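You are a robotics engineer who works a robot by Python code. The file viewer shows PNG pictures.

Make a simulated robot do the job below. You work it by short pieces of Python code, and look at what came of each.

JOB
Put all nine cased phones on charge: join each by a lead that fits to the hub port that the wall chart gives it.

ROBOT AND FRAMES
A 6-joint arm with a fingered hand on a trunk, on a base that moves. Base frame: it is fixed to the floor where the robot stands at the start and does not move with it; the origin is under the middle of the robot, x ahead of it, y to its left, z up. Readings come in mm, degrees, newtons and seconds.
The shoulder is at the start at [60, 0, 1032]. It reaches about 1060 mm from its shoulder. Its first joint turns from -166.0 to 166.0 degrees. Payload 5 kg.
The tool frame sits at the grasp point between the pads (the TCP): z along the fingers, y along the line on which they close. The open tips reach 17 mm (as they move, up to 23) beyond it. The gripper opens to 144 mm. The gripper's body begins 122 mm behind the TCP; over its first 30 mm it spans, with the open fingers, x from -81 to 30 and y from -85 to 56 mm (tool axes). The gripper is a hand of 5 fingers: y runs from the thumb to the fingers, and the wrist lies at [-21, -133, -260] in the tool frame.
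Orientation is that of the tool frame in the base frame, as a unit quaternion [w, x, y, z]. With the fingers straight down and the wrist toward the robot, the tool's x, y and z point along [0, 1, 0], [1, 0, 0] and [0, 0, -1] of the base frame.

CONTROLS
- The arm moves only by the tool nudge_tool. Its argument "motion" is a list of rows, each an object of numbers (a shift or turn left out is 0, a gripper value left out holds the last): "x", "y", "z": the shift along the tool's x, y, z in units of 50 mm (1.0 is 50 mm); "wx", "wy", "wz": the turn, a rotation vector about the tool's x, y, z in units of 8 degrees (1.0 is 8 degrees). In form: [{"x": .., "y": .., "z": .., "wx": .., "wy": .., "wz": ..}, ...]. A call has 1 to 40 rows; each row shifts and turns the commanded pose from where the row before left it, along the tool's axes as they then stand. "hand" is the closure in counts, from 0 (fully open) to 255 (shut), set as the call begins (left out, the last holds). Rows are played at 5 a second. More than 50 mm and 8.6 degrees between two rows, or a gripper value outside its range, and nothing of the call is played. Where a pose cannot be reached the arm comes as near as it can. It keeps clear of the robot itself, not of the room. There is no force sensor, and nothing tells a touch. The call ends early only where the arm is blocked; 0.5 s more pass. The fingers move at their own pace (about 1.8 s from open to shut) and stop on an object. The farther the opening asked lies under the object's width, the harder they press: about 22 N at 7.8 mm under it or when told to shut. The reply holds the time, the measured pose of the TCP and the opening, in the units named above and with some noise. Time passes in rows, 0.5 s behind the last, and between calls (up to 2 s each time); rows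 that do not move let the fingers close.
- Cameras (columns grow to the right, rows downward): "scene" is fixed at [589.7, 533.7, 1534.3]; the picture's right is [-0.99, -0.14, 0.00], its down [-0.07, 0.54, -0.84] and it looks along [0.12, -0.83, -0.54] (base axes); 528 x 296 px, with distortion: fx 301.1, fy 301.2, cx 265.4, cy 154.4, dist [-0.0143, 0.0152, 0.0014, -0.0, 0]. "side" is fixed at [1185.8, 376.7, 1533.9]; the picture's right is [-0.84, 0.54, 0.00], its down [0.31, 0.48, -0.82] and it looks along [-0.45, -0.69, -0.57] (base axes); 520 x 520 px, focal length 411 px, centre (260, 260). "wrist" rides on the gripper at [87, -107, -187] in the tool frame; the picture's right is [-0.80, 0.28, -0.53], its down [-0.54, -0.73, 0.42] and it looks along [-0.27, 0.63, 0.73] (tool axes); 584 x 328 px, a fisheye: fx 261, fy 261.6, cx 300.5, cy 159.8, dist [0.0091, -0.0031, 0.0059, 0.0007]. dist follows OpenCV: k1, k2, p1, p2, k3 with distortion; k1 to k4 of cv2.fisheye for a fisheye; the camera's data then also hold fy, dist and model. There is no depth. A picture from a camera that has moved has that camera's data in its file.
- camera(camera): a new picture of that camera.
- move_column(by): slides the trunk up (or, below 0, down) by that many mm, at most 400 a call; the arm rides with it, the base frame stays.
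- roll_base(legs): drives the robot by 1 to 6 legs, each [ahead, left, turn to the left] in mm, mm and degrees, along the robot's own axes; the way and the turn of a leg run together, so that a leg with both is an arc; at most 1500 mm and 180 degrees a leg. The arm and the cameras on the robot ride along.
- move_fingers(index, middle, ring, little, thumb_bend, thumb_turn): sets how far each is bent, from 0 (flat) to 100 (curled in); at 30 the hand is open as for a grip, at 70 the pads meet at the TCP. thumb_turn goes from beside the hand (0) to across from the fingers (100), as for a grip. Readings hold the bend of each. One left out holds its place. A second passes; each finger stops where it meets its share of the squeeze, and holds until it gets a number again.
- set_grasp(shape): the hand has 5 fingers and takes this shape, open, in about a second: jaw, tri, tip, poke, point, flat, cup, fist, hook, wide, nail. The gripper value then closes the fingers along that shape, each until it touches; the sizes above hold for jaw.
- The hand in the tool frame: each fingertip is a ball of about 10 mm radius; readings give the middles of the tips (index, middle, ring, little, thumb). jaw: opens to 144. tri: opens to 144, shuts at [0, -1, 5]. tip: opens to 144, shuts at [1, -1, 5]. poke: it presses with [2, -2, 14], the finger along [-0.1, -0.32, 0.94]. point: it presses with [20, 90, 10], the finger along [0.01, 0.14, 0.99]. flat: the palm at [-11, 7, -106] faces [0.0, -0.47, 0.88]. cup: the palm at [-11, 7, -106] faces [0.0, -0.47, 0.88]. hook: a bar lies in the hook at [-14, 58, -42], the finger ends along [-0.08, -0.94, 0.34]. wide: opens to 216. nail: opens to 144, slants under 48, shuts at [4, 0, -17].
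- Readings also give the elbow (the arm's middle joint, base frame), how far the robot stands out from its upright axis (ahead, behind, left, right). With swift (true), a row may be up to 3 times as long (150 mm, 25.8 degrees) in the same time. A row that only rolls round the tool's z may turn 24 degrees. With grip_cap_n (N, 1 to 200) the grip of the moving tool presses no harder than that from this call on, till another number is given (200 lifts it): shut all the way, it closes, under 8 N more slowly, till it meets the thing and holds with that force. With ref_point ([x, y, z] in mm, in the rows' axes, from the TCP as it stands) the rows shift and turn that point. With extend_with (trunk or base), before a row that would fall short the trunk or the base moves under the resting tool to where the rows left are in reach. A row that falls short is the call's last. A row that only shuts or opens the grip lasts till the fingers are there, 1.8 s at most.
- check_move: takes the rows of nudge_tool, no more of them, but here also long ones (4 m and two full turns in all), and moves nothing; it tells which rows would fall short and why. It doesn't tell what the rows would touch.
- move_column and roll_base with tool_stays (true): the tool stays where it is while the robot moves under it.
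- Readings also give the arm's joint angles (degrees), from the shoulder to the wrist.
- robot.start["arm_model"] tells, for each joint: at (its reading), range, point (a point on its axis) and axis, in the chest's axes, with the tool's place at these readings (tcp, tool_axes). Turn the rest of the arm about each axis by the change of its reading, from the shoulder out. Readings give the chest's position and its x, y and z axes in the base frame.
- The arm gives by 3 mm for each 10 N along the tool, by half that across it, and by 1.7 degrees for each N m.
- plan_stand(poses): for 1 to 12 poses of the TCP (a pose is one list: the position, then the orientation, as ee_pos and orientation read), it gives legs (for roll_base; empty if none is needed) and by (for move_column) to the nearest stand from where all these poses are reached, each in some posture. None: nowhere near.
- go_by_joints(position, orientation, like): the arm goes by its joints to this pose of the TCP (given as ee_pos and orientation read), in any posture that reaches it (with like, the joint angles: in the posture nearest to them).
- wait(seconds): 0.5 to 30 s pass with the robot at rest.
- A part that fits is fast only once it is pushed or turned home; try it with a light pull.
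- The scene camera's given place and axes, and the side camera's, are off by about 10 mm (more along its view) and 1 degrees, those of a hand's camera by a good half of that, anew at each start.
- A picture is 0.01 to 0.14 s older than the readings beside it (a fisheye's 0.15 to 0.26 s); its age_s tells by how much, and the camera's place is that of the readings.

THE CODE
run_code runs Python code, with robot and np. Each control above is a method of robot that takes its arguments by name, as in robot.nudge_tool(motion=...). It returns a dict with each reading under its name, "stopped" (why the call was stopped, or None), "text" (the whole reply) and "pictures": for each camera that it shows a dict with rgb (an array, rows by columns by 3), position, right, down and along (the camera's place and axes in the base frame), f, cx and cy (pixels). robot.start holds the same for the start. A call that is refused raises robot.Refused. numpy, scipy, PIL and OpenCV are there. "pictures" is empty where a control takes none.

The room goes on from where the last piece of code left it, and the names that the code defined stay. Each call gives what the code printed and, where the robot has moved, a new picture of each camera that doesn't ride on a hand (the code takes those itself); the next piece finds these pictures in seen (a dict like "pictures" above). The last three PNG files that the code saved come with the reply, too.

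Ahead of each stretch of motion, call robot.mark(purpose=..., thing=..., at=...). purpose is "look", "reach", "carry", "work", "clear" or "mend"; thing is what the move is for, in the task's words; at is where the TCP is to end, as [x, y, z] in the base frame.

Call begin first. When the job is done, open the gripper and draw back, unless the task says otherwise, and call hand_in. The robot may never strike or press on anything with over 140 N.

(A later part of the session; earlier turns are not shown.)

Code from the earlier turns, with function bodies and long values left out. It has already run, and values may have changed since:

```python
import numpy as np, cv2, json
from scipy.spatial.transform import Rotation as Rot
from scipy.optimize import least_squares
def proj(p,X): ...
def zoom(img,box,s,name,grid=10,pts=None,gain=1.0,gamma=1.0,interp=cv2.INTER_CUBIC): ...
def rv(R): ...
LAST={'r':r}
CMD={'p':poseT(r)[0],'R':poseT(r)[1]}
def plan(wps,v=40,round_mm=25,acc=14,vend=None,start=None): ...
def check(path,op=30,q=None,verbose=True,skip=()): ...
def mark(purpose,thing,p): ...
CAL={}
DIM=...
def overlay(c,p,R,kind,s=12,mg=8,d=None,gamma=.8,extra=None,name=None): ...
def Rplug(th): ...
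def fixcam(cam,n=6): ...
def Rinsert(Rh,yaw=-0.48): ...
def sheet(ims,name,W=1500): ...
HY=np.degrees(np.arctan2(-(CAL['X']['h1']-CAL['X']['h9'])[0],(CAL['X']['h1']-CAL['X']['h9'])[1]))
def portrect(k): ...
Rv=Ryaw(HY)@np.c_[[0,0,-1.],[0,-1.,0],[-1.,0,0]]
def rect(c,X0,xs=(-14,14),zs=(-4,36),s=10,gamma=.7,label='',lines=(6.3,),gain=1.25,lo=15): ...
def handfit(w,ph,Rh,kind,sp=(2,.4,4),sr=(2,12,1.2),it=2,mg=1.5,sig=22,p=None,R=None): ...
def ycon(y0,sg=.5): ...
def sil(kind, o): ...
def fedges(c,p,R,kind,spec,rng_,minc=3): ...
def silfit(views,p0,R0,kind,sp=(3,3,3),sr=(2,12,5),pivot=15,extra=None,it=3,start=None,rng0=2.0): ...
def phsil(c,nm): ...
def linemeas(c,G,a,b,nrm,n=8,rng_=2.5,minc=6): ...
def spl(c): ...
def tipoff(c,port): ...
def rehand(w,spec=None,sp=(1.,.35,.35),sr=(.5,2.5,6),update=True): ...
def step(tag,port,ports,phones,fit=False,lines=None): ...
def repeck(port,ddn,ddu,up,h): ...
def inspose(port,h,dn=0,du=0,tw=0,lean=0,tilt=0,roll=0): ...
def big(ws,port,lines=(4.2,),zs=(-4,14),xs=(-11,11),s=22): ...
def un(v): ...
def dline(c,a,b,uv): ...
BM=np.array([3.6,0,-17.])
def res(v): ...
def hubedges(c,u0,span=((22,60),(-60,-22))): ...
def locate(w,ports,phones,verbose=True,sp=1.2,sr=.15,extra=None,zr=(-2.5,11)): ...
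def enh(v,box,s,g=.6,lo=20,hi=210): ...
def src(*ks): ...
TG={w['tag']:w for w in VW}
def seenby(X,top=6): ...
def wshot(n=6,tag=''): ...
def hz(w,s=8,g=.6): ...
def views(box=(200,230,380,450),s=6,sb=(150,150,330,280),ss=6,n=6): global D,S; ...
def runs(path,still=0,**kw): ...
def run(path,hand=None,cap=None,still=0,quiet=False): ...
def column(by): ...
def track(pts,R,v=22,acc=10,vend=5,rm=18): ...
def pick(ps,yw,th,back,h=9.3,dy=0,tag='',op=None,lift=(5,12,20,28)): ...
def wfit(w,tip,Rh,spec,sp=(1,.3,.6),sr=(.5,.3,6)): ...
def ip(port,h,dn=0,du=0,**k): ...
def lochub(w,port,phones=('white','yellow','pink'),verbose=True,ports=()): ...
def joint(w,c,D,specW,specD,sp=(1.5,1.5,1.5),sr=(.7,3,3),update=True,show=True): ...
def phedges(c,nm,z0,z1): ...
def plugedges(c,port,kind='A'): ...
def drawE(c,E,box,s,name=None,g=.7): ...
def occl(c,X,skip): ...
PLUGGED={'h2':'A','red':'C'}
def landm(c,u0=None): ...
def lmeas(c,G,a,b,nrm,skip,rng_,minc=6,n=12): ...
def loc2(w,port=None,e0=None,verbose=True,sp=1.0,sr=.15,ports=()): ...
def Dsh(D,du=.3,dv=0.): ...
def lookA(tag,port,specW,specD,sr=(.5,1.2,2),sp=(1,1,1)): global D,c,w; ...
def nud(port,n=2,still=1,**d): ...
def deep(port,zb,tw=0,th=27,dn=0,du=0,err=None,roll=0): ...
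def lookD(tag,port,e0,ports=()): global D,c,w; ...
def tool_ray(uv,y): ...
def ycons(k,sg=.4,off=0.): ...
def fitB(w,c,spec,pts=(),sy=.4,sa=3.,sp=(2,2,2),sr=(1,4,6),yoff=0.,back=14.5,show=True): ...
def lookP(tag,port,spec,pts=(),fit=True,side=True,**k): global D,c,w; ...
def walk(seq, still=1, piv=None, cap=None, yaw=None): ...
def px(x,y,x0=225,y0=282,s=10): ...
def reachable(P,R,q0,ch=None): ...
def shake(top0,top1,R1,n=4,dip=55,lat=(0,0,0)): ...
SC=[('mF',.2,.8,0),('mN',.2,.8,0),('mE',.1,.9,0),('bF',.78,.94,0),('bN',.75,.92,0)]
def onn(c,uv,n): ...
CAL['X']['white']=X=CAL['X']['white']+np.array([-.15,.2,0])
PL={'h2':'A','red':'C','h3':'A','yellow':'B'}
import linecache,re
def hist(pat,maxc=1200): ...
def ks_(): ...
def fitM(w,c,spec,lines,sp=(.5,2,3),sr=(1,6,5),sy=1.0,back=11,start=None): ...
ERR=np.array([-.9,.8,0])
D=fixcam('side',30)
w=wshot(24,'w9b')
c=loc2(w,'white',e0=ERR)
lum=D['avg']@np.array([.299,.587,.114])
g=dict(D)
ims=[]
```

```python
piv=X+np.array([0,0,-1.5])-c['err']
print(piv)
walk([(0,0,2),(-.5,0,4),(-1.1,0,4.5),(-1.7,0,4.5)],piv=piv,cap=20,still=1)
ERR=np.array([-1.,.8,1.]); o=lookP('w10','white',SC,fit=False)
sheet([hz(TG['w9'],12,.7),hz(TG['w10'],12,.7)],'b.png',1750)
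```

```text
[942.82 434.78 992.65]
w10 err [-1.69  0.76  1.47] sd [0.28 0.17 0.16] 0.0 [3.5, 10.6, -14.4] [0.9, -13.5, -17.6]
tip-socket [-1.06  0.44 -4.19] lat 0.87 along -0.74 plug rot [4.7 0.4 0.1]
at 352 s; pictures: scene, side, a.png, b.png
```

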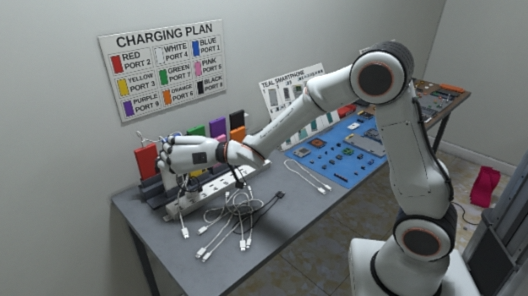

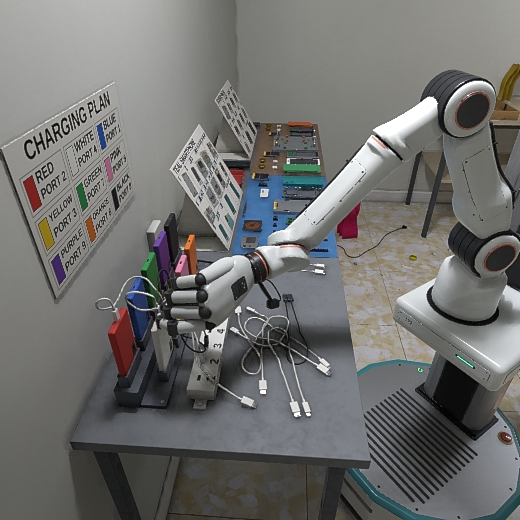

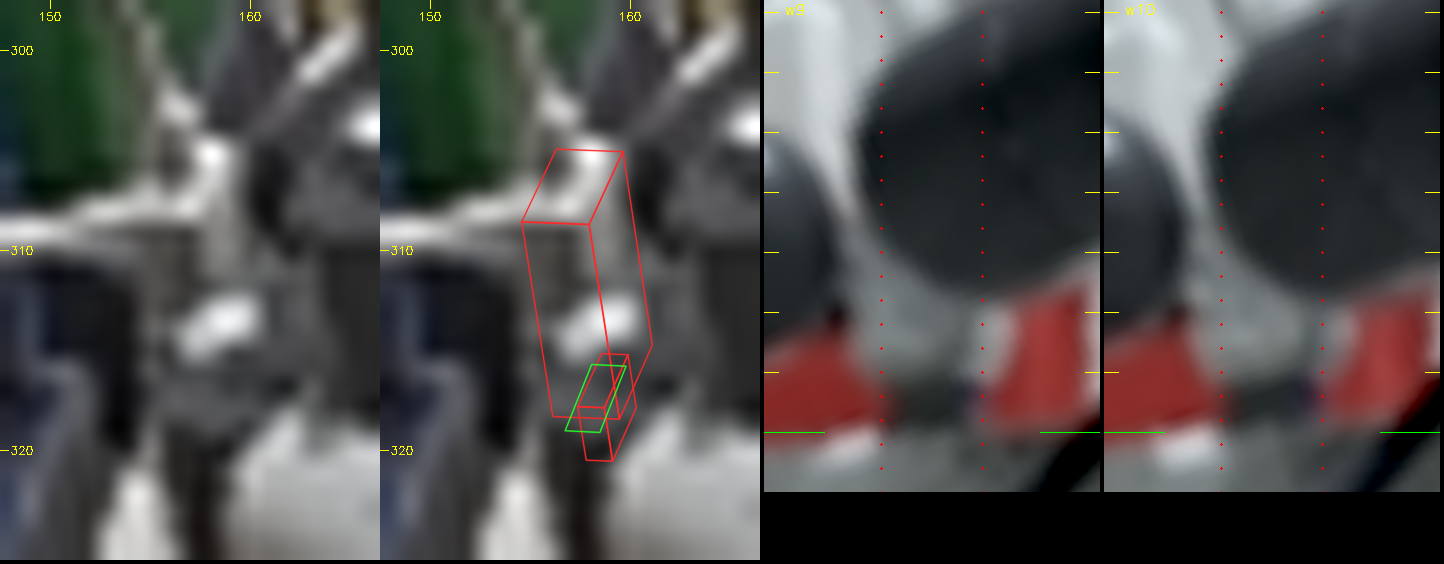

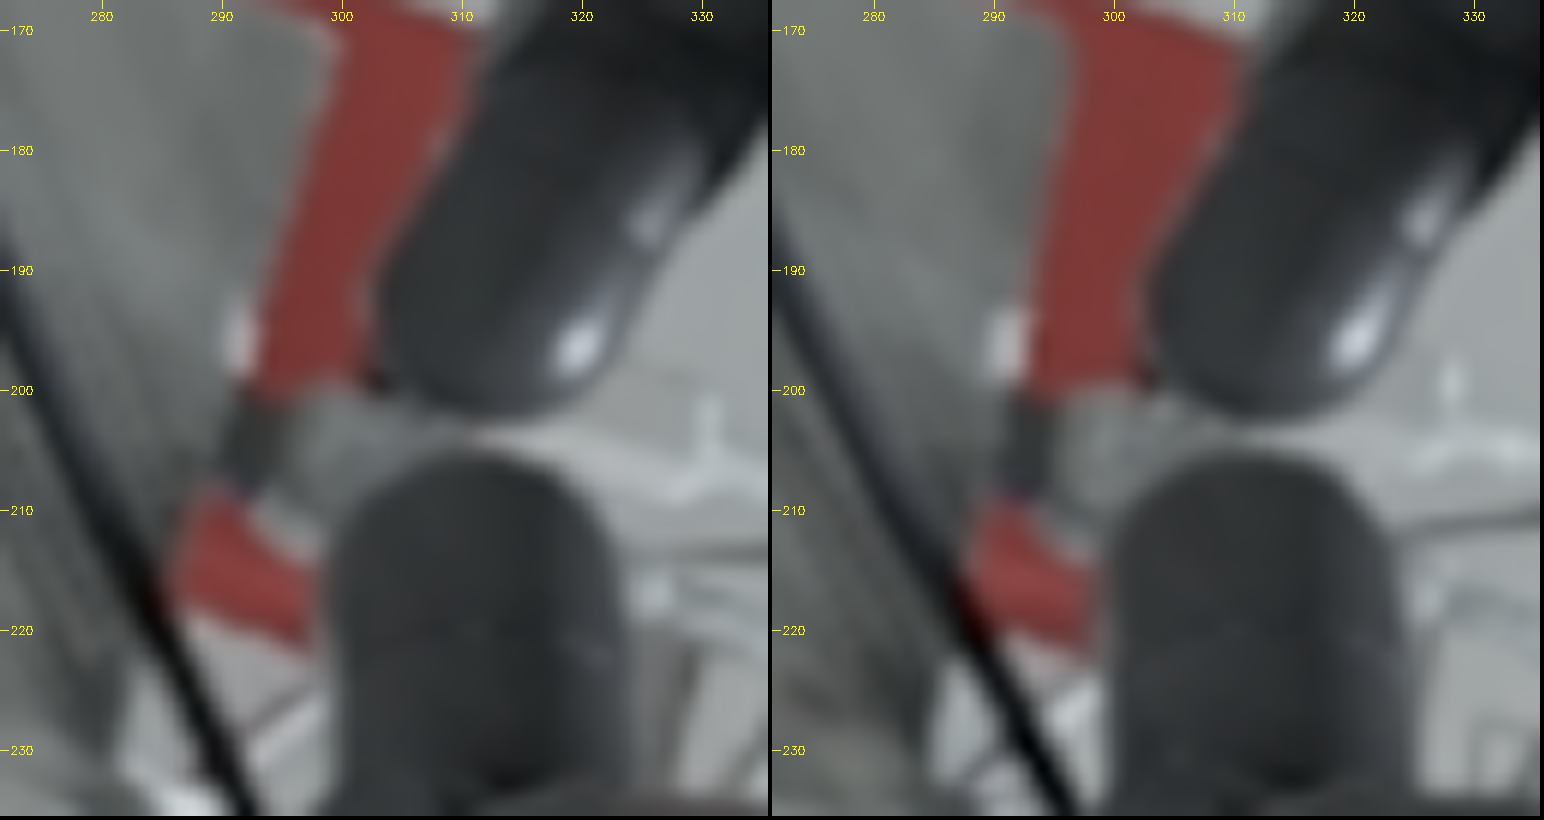

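```python
walk([(1.5,0,0),(3,0,-.5),(4.2,0,-.8)],piv=piv,cap=12,still=1)
ERR=np.array([-1.3,.8,-2.]); o=lookP('w11','white',SC,fit=False)
sheet([hz(TG['w10'],12,.7),hz(TG['w11'],12,.7)],'b.png',1750)
```

```text
w11 err [-1.17  0.29 -1.82] sd [0.29 0.18 0.18] 0.4 [5.1, 8.0, -16.6] [4.7, -10.8, -19.3]
tip-socket [-0.5  -0.08 -3.29] lat 0.16 along -0.48 plug rot [3.9 0.3 0.1]
at 353 s; pictures: scene, side, a.png, b.png
```

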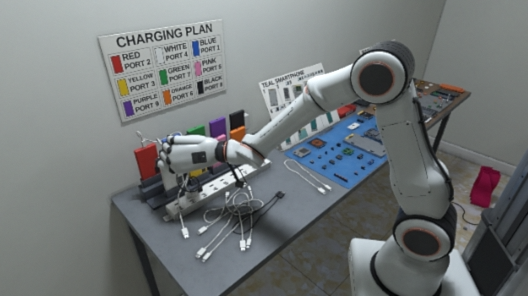

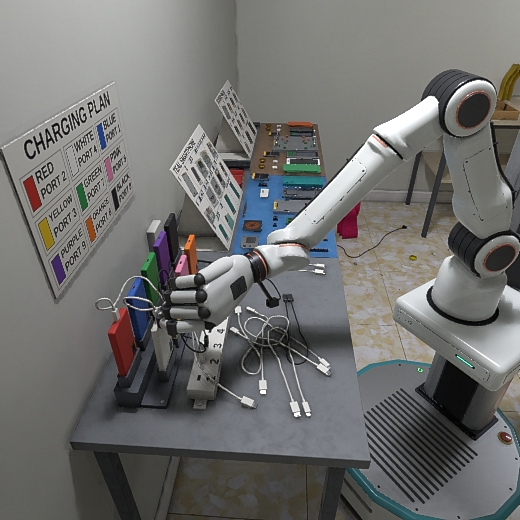

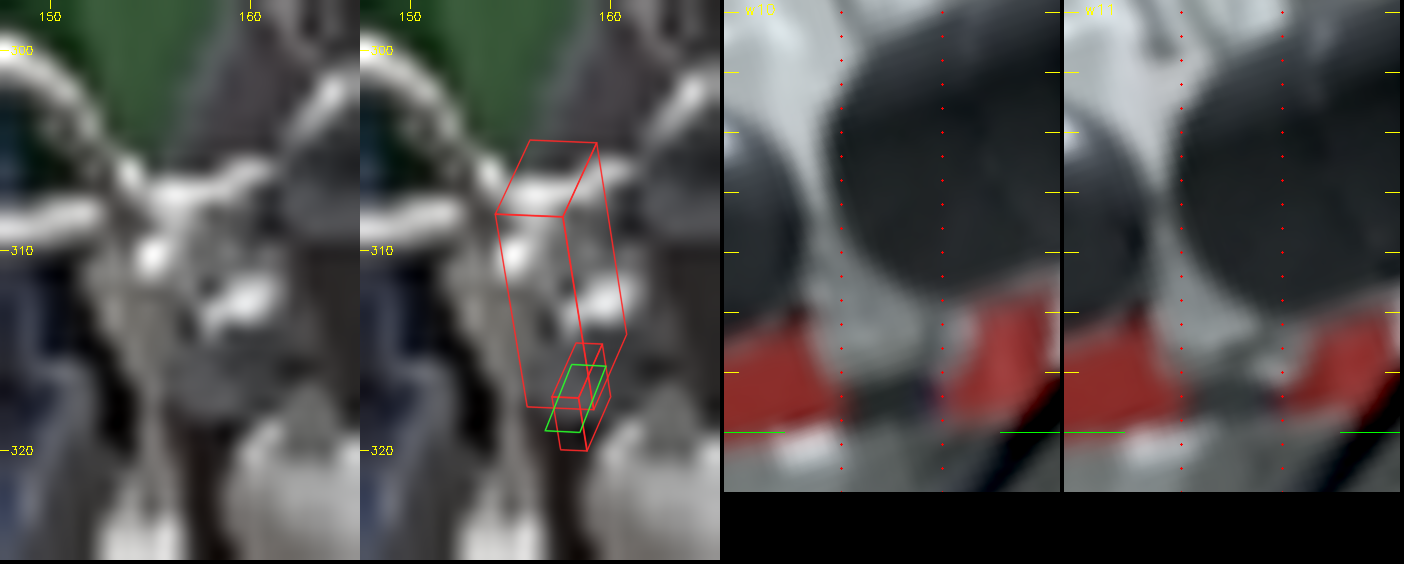

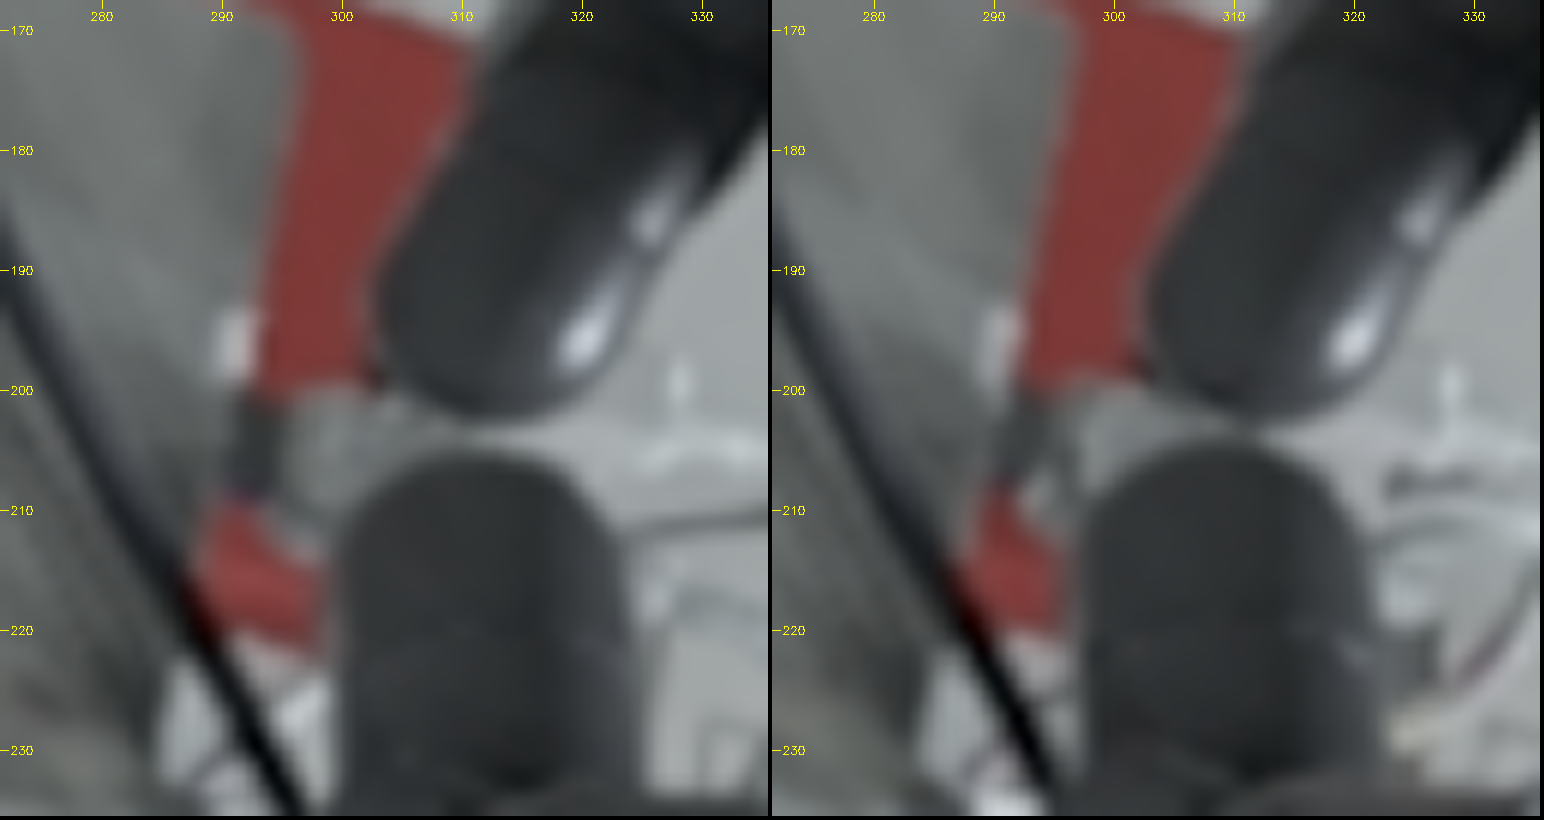

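```python
D=fixcam('side',40); S=fixcam('scene',30); w=wshot(30,'w11b'); c=loc2(w,'white',e0=ERR,verbose=False)
lum=D['avg']@np.array([.299,.587,.114]); print(np.round(lum[303:324,149:163]).astype(int))
g=dict(D); g['avg']=np.clip((D['avg']-10)*1.3,0,255)
R=Rv; p=X+[0,0,-2]-R[:,0]*6.5
a=overlay(g,p,R,'C',s=26,mg=9,extra=[portrect('white')]); b=overlay(c,p,R,'C',s=14,mg=10,gamma=.7)
sheet([a,b],'a.png',1900)
sheet([zoom(D['avg'],(90,270,200,350),12,None,gamma=.8),zoom(S['avg'],(140,125,200,180),10,None,gamma=.8)],'b.png',1950)
```

```text
[[ 24  60  91 107  49  51  49  50  60  52  47  49  43  49]
 [ 20  66  56 130  51  47  46  51  59  49  46  43  41  82]
 [ 10  23  50  59  89  70  42  56  47  40  49  55  41  66]
 [ 12   9  16  68  70 205  70  74  56  60 139 177 111  54]
 [ 18  35  44  54  55 143 160 221 209 192 174  95  41  55]
 [101 153 186 178  72  61 129 191 162  86  84  62  31  59]
 [184 159 131 108  70  54  94 160 124  82  67  46  22  37]
 [ 66  54  35  45  91  89 235 181  98  80  95  61  74  46]
 [ 25   6  12  82 113 113 193 129 101  79  92  97  96  51]
 [ 34  11  13  67  98  88  88  82  99  56 144 197 155  62]
 [ 43  14   7  28 114  91  92  69  68 154 188 204 115  53]
 [ 47  12  10  16  86  94  86  73  38 116  65  66  51  53]
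 [ 47  16  17   3  25  93  84  77  62  64  49  40  41  42]
 [ 48  68  77  33  10  73  89  62  64  63  44  45  38  21]
 [ 27  36  69  53   4  22  90  63  67  65  65  49  47  52]
 [ 19  41  71  57   6  10  76  37  51  61  58  47  51  82]
 [ 35  66  65  48   4  15  92  42  21  20  13  67 150  91]
 [ 45  71  49  45  30  22  94  56  22  16  37 151 133  83]
 [ 66  63  42  43  48  67  91  84  25  16  58 138 136 129]
 [ 84  54  43  38  45 109  85  98  27  20  85 119 122 147]
 [ 85  46  41  36  74 136  81 113  29  18  79  99 105 132]]
at 353 s; pictures: a.png, b.png
```

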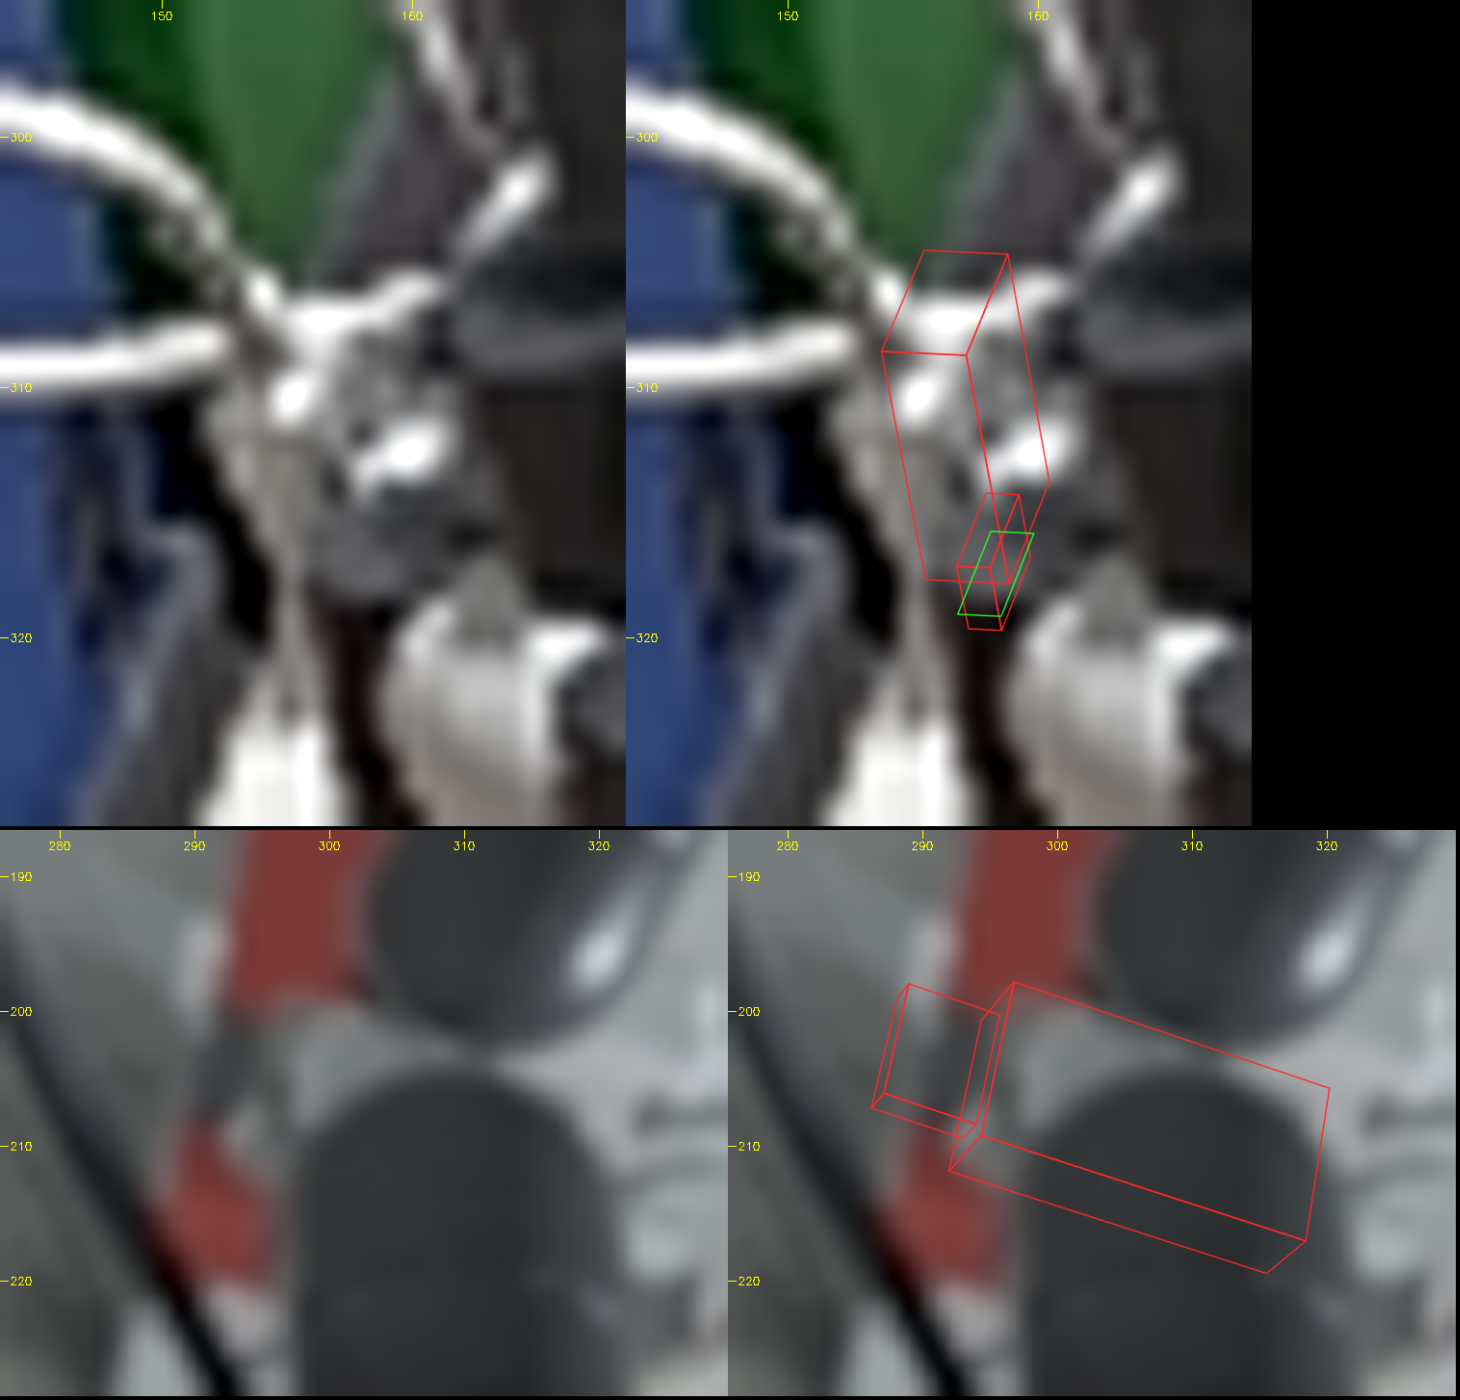

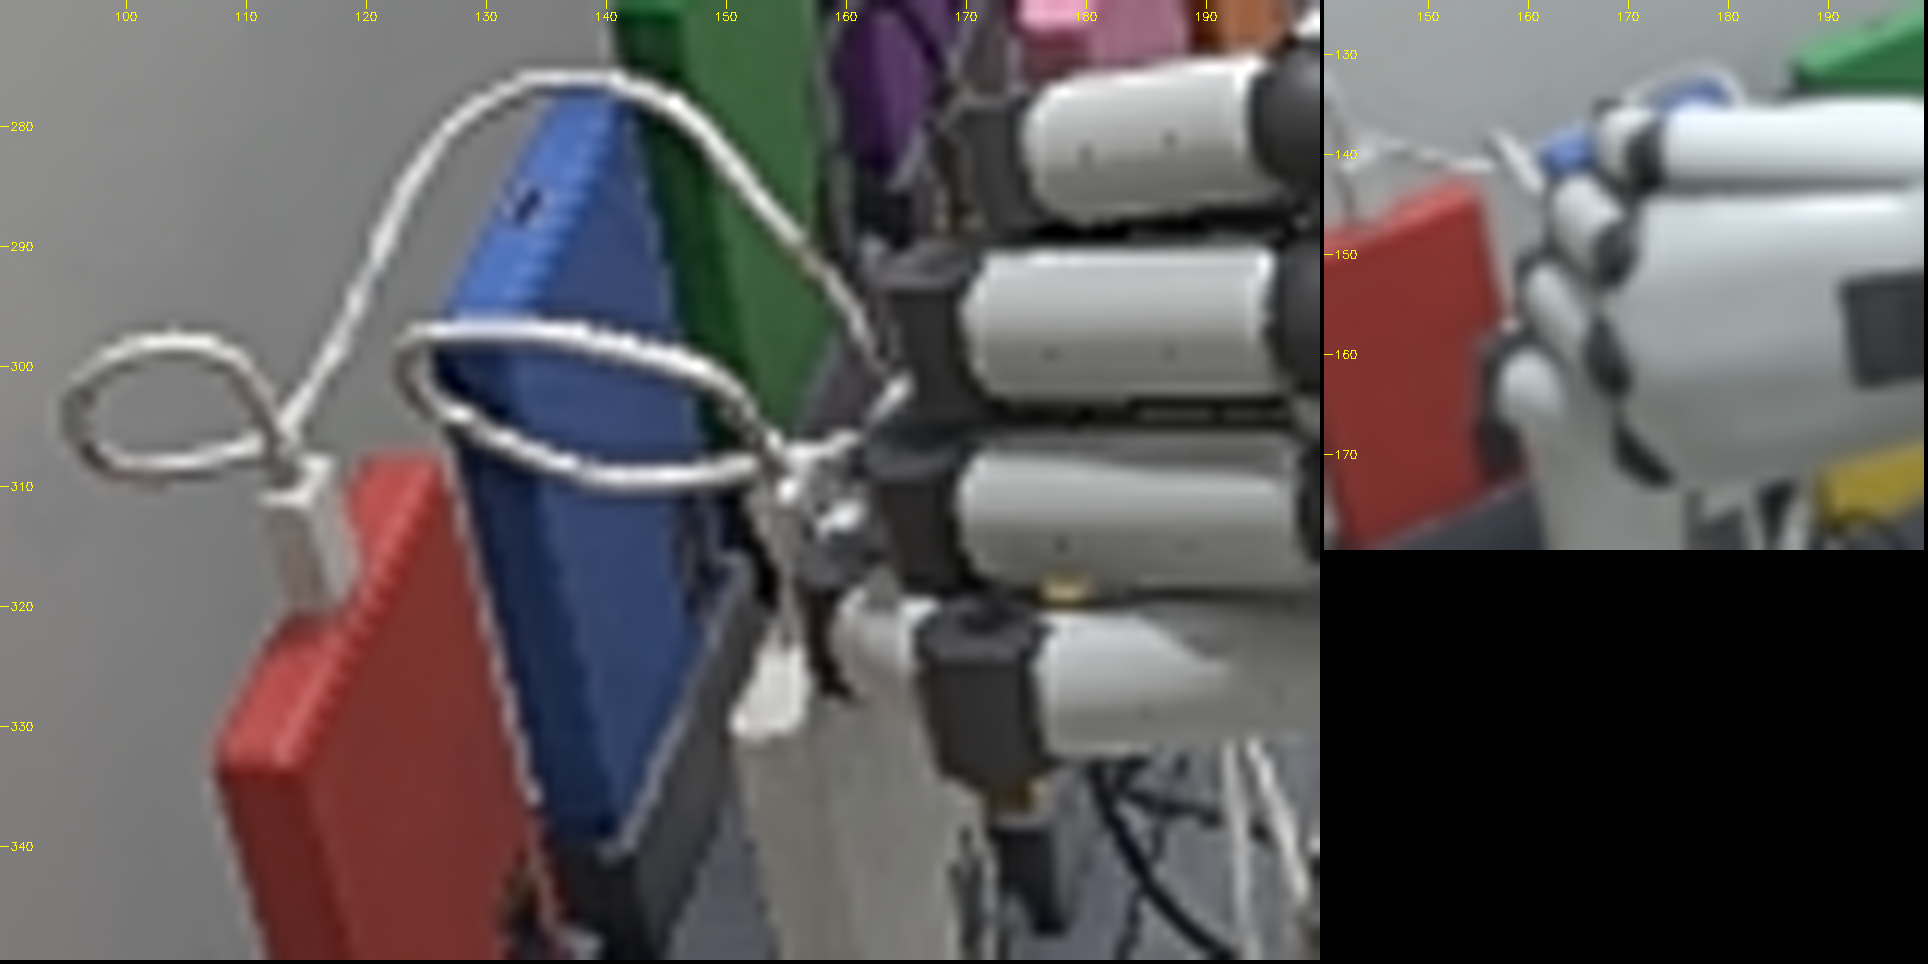

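```python
def fitW(lines,p0,R0,kind='C',sp=(3,3,3),sr=(15,15,15),pts=()):
    un=lambda v:(p0+v[:3],Rot.from_rotvec(np.radians(v[3:])).as_matrix()@R0)
    def res(v):
        p,R=un(v); r=[]
        for cam,a,b,uv,sg in lines:
            A,B=proj(cam,p+np.array([a,b],float)@R.T); t=(B-A)/np.hypot(*(B-A)); d=np.array(uv)-A; r.append((t[0]*d[1]-t[1]*d[0])/sg)
        for cam,a,uv,sg in pts: r+=list((proj(cam,p+R@np.array(a,float))[0]-uv)/sg)
        return np.r_[r,v[:3]/sp,v[3:]/sr]
    so=least_squares(res,np.zeros(6)+1e-3); p,R=un(so.x)
    print('v',so.x.round(1),'sd',np.sqrt(np.diag(np.linalg.inv(so.jac.T@so.jac))).round(1),'res',so.fun[:-6].round(1)); return p,R
def PE(kind):
    d=DIM[kind]; L,W,H,l,w_,h_=d['L'],d['W']/2,d['H']/2,d['l'],d['w']/2,d['h']/2
    # plug axes when upright: x down, y right(-u), z toward me(-n)
    return dict(bl=((-L,-W,-H-.2),(0,-W,-H-.2)),fl=((-L,-W,H),(0,-W,H)),fr=((-L,-W,H),(-L,W,H)),rb=((-L,-W,H),(-L,-W,-H)),far=((-L,-W+.3,H-.5),(0,-W+.3,H-.5)),near=((-L,W-.3,-H+.5),(0,W-.3,-H+.5)),
      mfar=((0,-w_+.2,h_/2),(l,-w_+.2,h_/2)),mnear=((0,w_-.2,-h_/2),(l,w_-.2,-h_/2)),jn=((0,-w_,h_),(0,w_,h_)),sf=((0,-W,H),(0,W,H)),te=((l,-w_,-h_),(l,w_,-h_)),ax=((-40,0,0),(0,0,0)))
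E=PE('C'); p0=X+[0,0,4.5]
L=[(D,*E['bl'],(151.7,311.5),.3),(D,*E['bl'],(152.7,313.5),.3),(D,*E['bl'],(153.5,315),.3),(D,*E['bl'],(154.3,317),.3),(D,*E['bl'],(154.6,319),.3),
   (D,*E['fr'],(156.3,310),.3),(D,*E['fr'],(157.2,308),.4),(D,*E['rb'],(154.5,311.7),.4),
   (c,*E['far'],(298,198.9),.3),(c,*E['far'],(303,199.7),.4),(c,*E['mfar'],(294,200.5),.3),(c,*E['mnear'],(291,207.8),.4),(c,*E['near'],(294.5,211.7),.4),(c,*E['sf'],(297,203),.6),(c,*E['sf'],(296,208),.8),(c,*E['ax'],(325,208.3),1.)]
p,R=fitW(L,p0,Rv); print('shoulder',(p-X).round(1),'tip',(p+R[:,0]*6.5-X).round(1),'rear',(p-R[:,0]*23-X).round(1))
sheet([overlay(g,p,R,'C',s=26,mg=9,extra=[portrect('white')]),overlay(c,p,R,'C',s=14,mg=10,gamma=.7)],'a.png',1900)
P_,Rr=c['pose']; ft=np.array(LAST['r']['fingertips']); print((ft@Rr.T+P_-X).round(1))
```

```text
v [  0.8   0.6   0.4 -12.8  -1.2 -17.6] sd [0.3 0.2 0.5 1.2 1.4 3.8] res [ 1.1  0.3 -0.4 -0.6  0.8  1.6  0.2 -0.7 -1.2 -1.3  1.3  0.7 -0.8 -1.9  0.9 -0.2]
shoulder [0.8 0.6 4.9] tip [ 0.7 -0.9 -1.4] rear [ 1.1  5.7 27.4]
[[-11.6   9.2  15.5]
 [-74.   -5.1  44.6]
 [-78.  -11.   69.8]
 [-81.6 -14.7  88.8]
 [-14.5  -9.5  14.2]]
at 353 s; pictures: a.png
```

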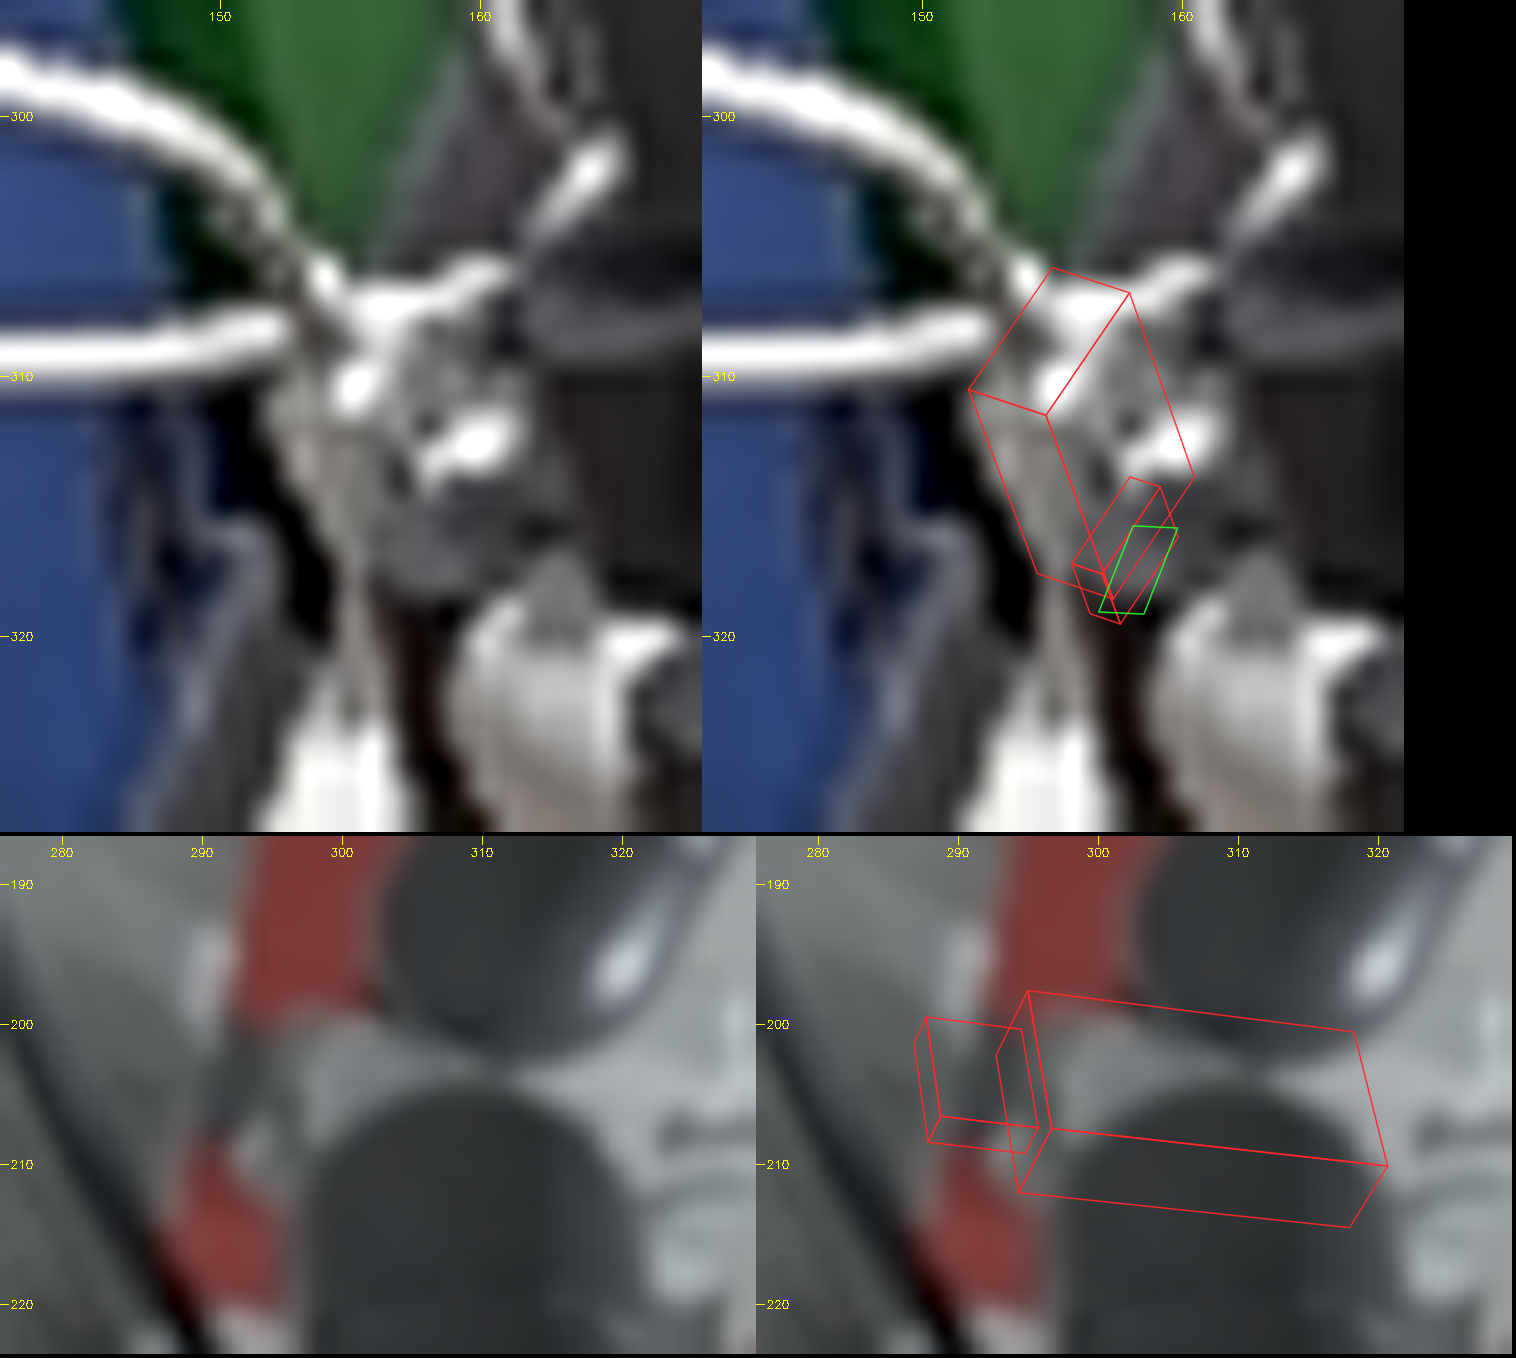

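```python
mark('mend','phone plug that slipped from the pinch on the white phone',CMD['p']+[12,3,3])
run([],hand=220,cap=5,still=2)
def look2(tag,e0,box=(135,290,175,330),wb=(272,168,340,236),port='white'):
    global w,c,D,g
    w=wshot(20,tag); c=loc2(w,port,e0=np.array(e0,float),verbose=False); D=fixcam('side',24); g=dict(D); g['avg']=np.clip((D['avg']-10)*1.2,0,255)
    P_,Rr=c['pose']; ft=np.array(LAST['r']['fingertips']); print(tag,'err',c['err'].round(2),'w',LAST['r']['gripper_width'],ft[0],ft[4],'balls',(ft[[0,4]]@Rr.T+P_-CAL['X'][port]).round(1).tolist())
    sheet([zoom(g['avg'],box,22,None,gamma=.8,grid=5),zoom(w['avg'],wb,13,None,gamma=.7,grid=5)],'a.png',1900)
look2('w12',[-1.2,.3,-1.8])
```

```text
t 354.4 at [ 947.73  436.36 1008.8 ] err [-0.46  0.82 -3.31] rot [ 0.34  0.58 -0.03] w 19.0 tips [3.2, 19.6, -15.7] [3.3, -21.4, -17.9] q [ 23.  20. 118. -18. -55. -41.] cz 1030.9
w12 err [-0.08  0.93 -1.88] w 19.0 [  3.2  19.6 -15.7] [  3.3 -21.4 -17.9] balls [[-9.3, 21.1, 18.6], [-12.2, -19.6, 14.0]]
at 354 s; pictures: scene, side, a.png
```

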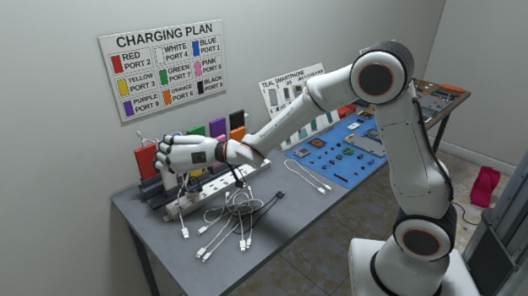

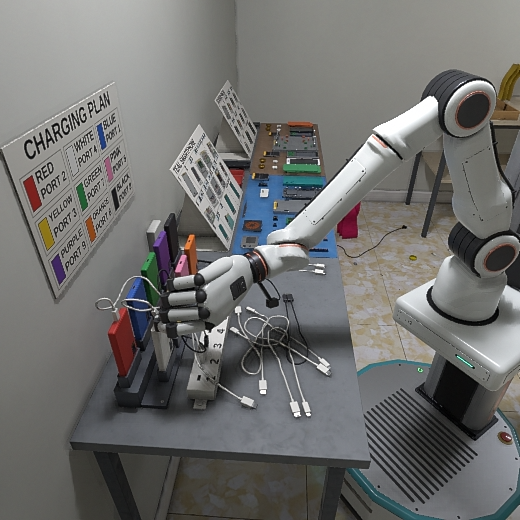

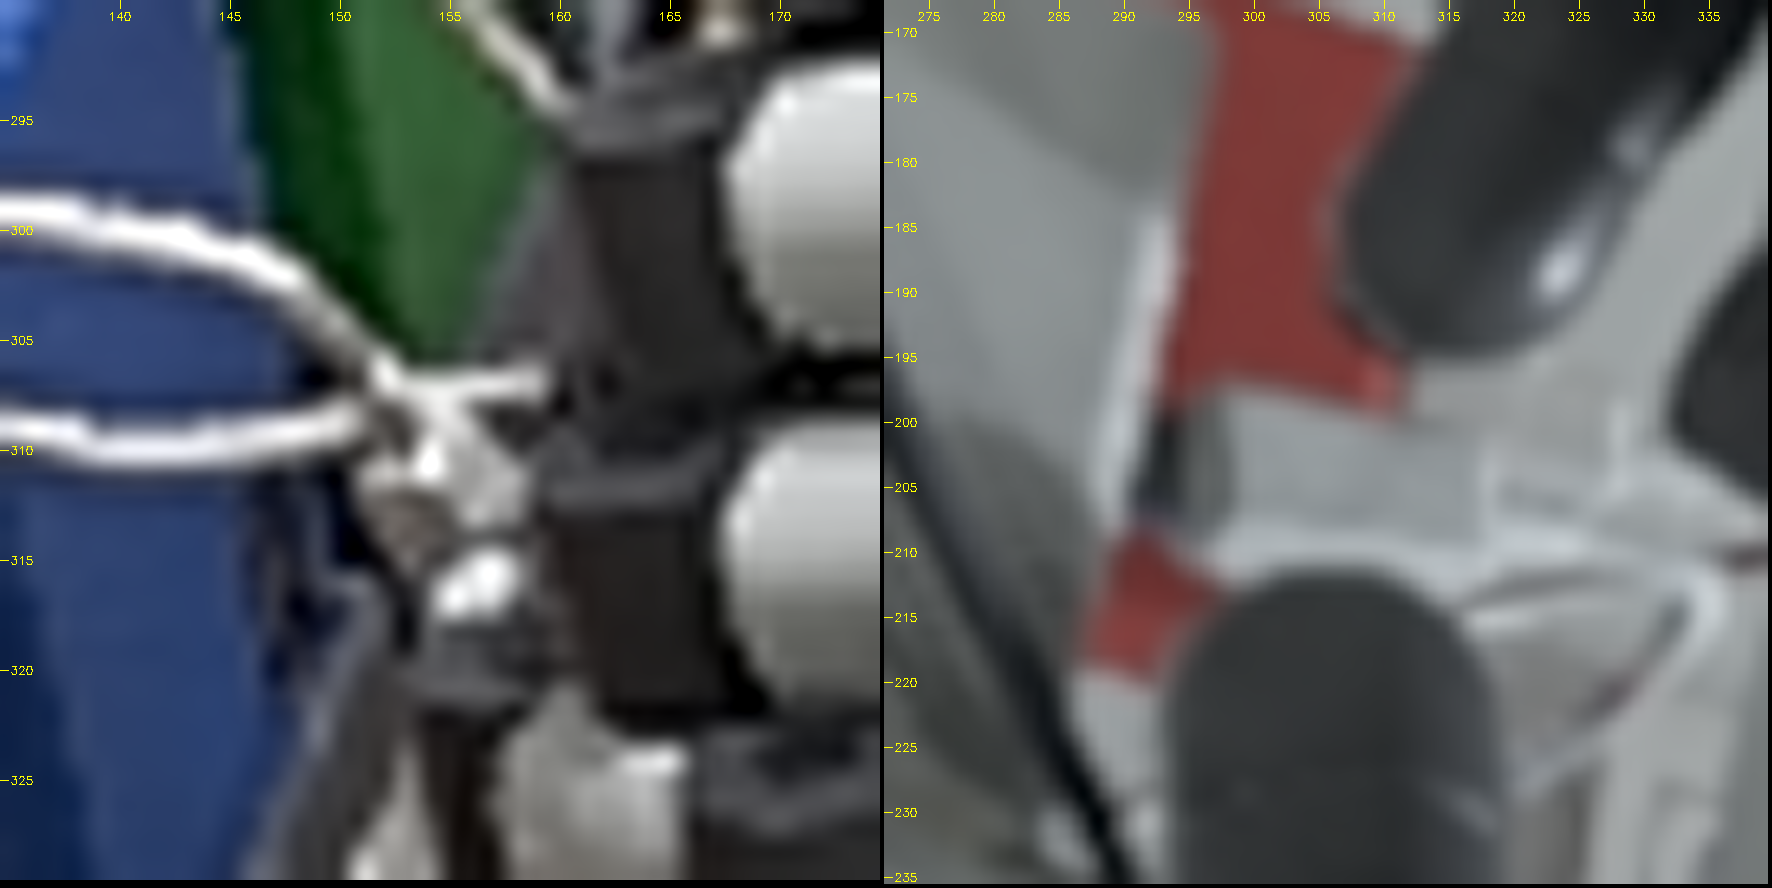

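```python
E['ne']=((-23.2,5.5,3.0),(0,5.5,3.0)); E['rf']=E['fr']
L=[(D,*E['bl'],(150.7,311.5),.3),(D,*E['bl'],(151.8,314),.3),(D,*E['bl'],(153.0,315.7),.4),
   (D,*E['fr'],(154.7,311),.3),(D,*E['fr'],(155.8,308),.4),(D,*E['rb'],(153.5,311.7),.4),
   (c,*E['far'],(299,197.3),.3),(c,*E['far'],(310,199.6),.3),(c,*E['mfar'],(294,198.8),.4),(c,*E['mnear'],(292,207.8),.4),(c,*E['near'],(296,211.4),.5),(c,*E['sf'],(298,200),.5),(c,*E['sf'],(298,207),.5),
   (c,*E['ne'],(300,208),.5),(c,*E['ne'],(315,209.3),.5),(c,*E['fr'],(318,204),.6),(c,*E['ax'],(327,207.3),.7)]
p,R=fitW(L,p0,Rv); print('shoulder',(p-X).round(1),'tip',(p+R[:,0]*6.5-X).round(1),'rear',(p-R[:,0]*23-X).round(1)); PLG=(p,R)
sheet([overlay(g,p,R,'C',s=22,mg=7,extra=[portrect('white')]),overlay(c,p,R,'C',s=16,mg=8,gamma=.8)],'a.png',1900); print(BM)
```

```text
v [ -0.5   1.3   0.8 -16.3   8.7  -7.6] sd [0.7 0.4 0.3 1.1 1.9 2.8] res [-0.5  1.3  1.   1.   0.6  0.7  0.3 -1.7  1.5 -0.7 -1.2 -1.9  0.3 -0.   1.2  1.4  1. ]
shoulder [-0.5  1.3  5.3] tip [-1.5 -0.5 -0.9] rear [ 3.4  7.5 27.1]
[  3.6   0.  -17. ]
at 354 s; pictures: a.png
```

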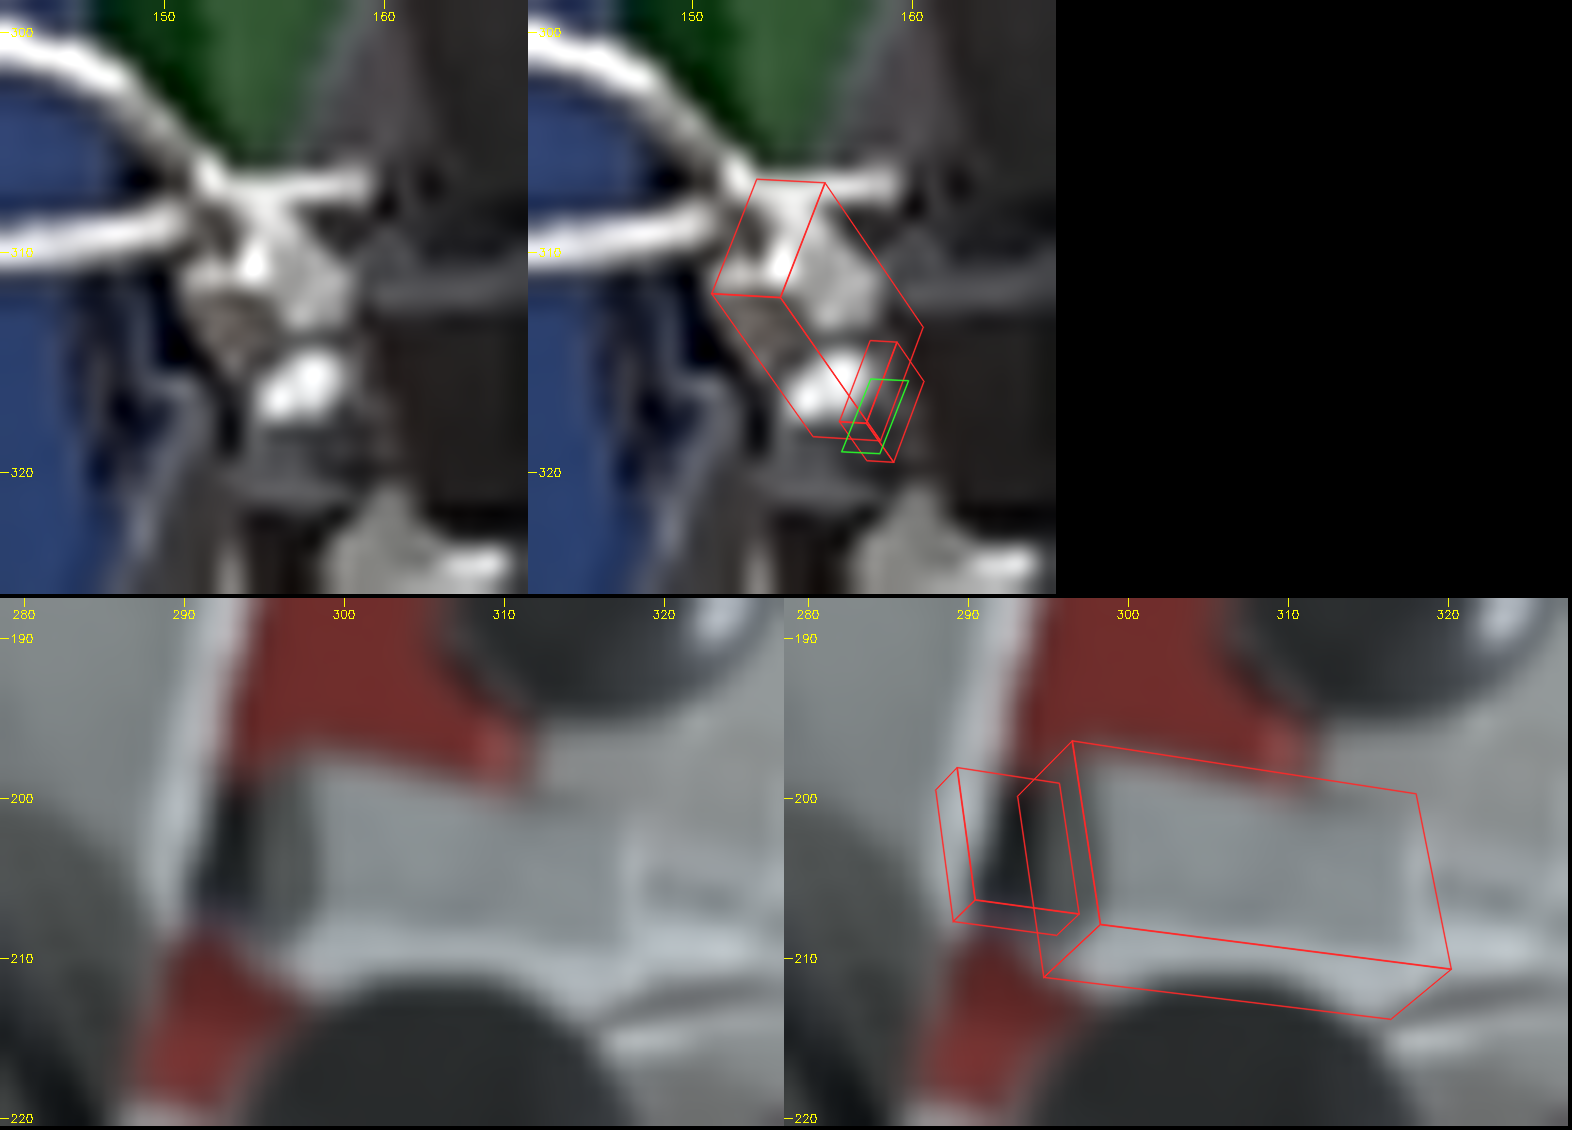

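```python
e=np.array([-.9,.7,-1.9])
g1=deep('white',20.,tw=2,th=13,dn=-4,du=4.2,err=e,roll=-1); g2=deep('white',20.,tw=2,th=13,dn=2.4,du=4.6,err=e,roll=-4)
path=plan([g1,g2],v=14,acc=7,vend=4,round_mm=2); check(path,19)
run(path,still=1,quiet=True); look2('w13',e)
sheet([overlay(g,*PLG,'C',s=22,mg=7,extra=[portrect('white')]),overlay(c,*PLG,'C',s=12,mg=12,gamma=.8)],'b.png',1900)
```

```text
rows 7 ikerr 0.0 qend [ 23.  19. 113. -32. -42. -43.] qmin [ 23.  19. 113. -32. -54. -43.] qmax [ 24.  20. 117. -19. -42. -42.] dq [0. 0. 1. 3. 2. 1.]
  clear {'front': (0.3, 14, 0), 'back': (33.6, 11, 6)}
w13 err [-2.51  0.9  -1.66] w 19.0 [  3.2  19.6 -15.7] [  3.8 -20.6 -18.3] balls [[1.6, 24.4, 19.2], [0.1, -15.8, 21.9]]
at 356 s; pictures: scene, side, a.png, b.png
```

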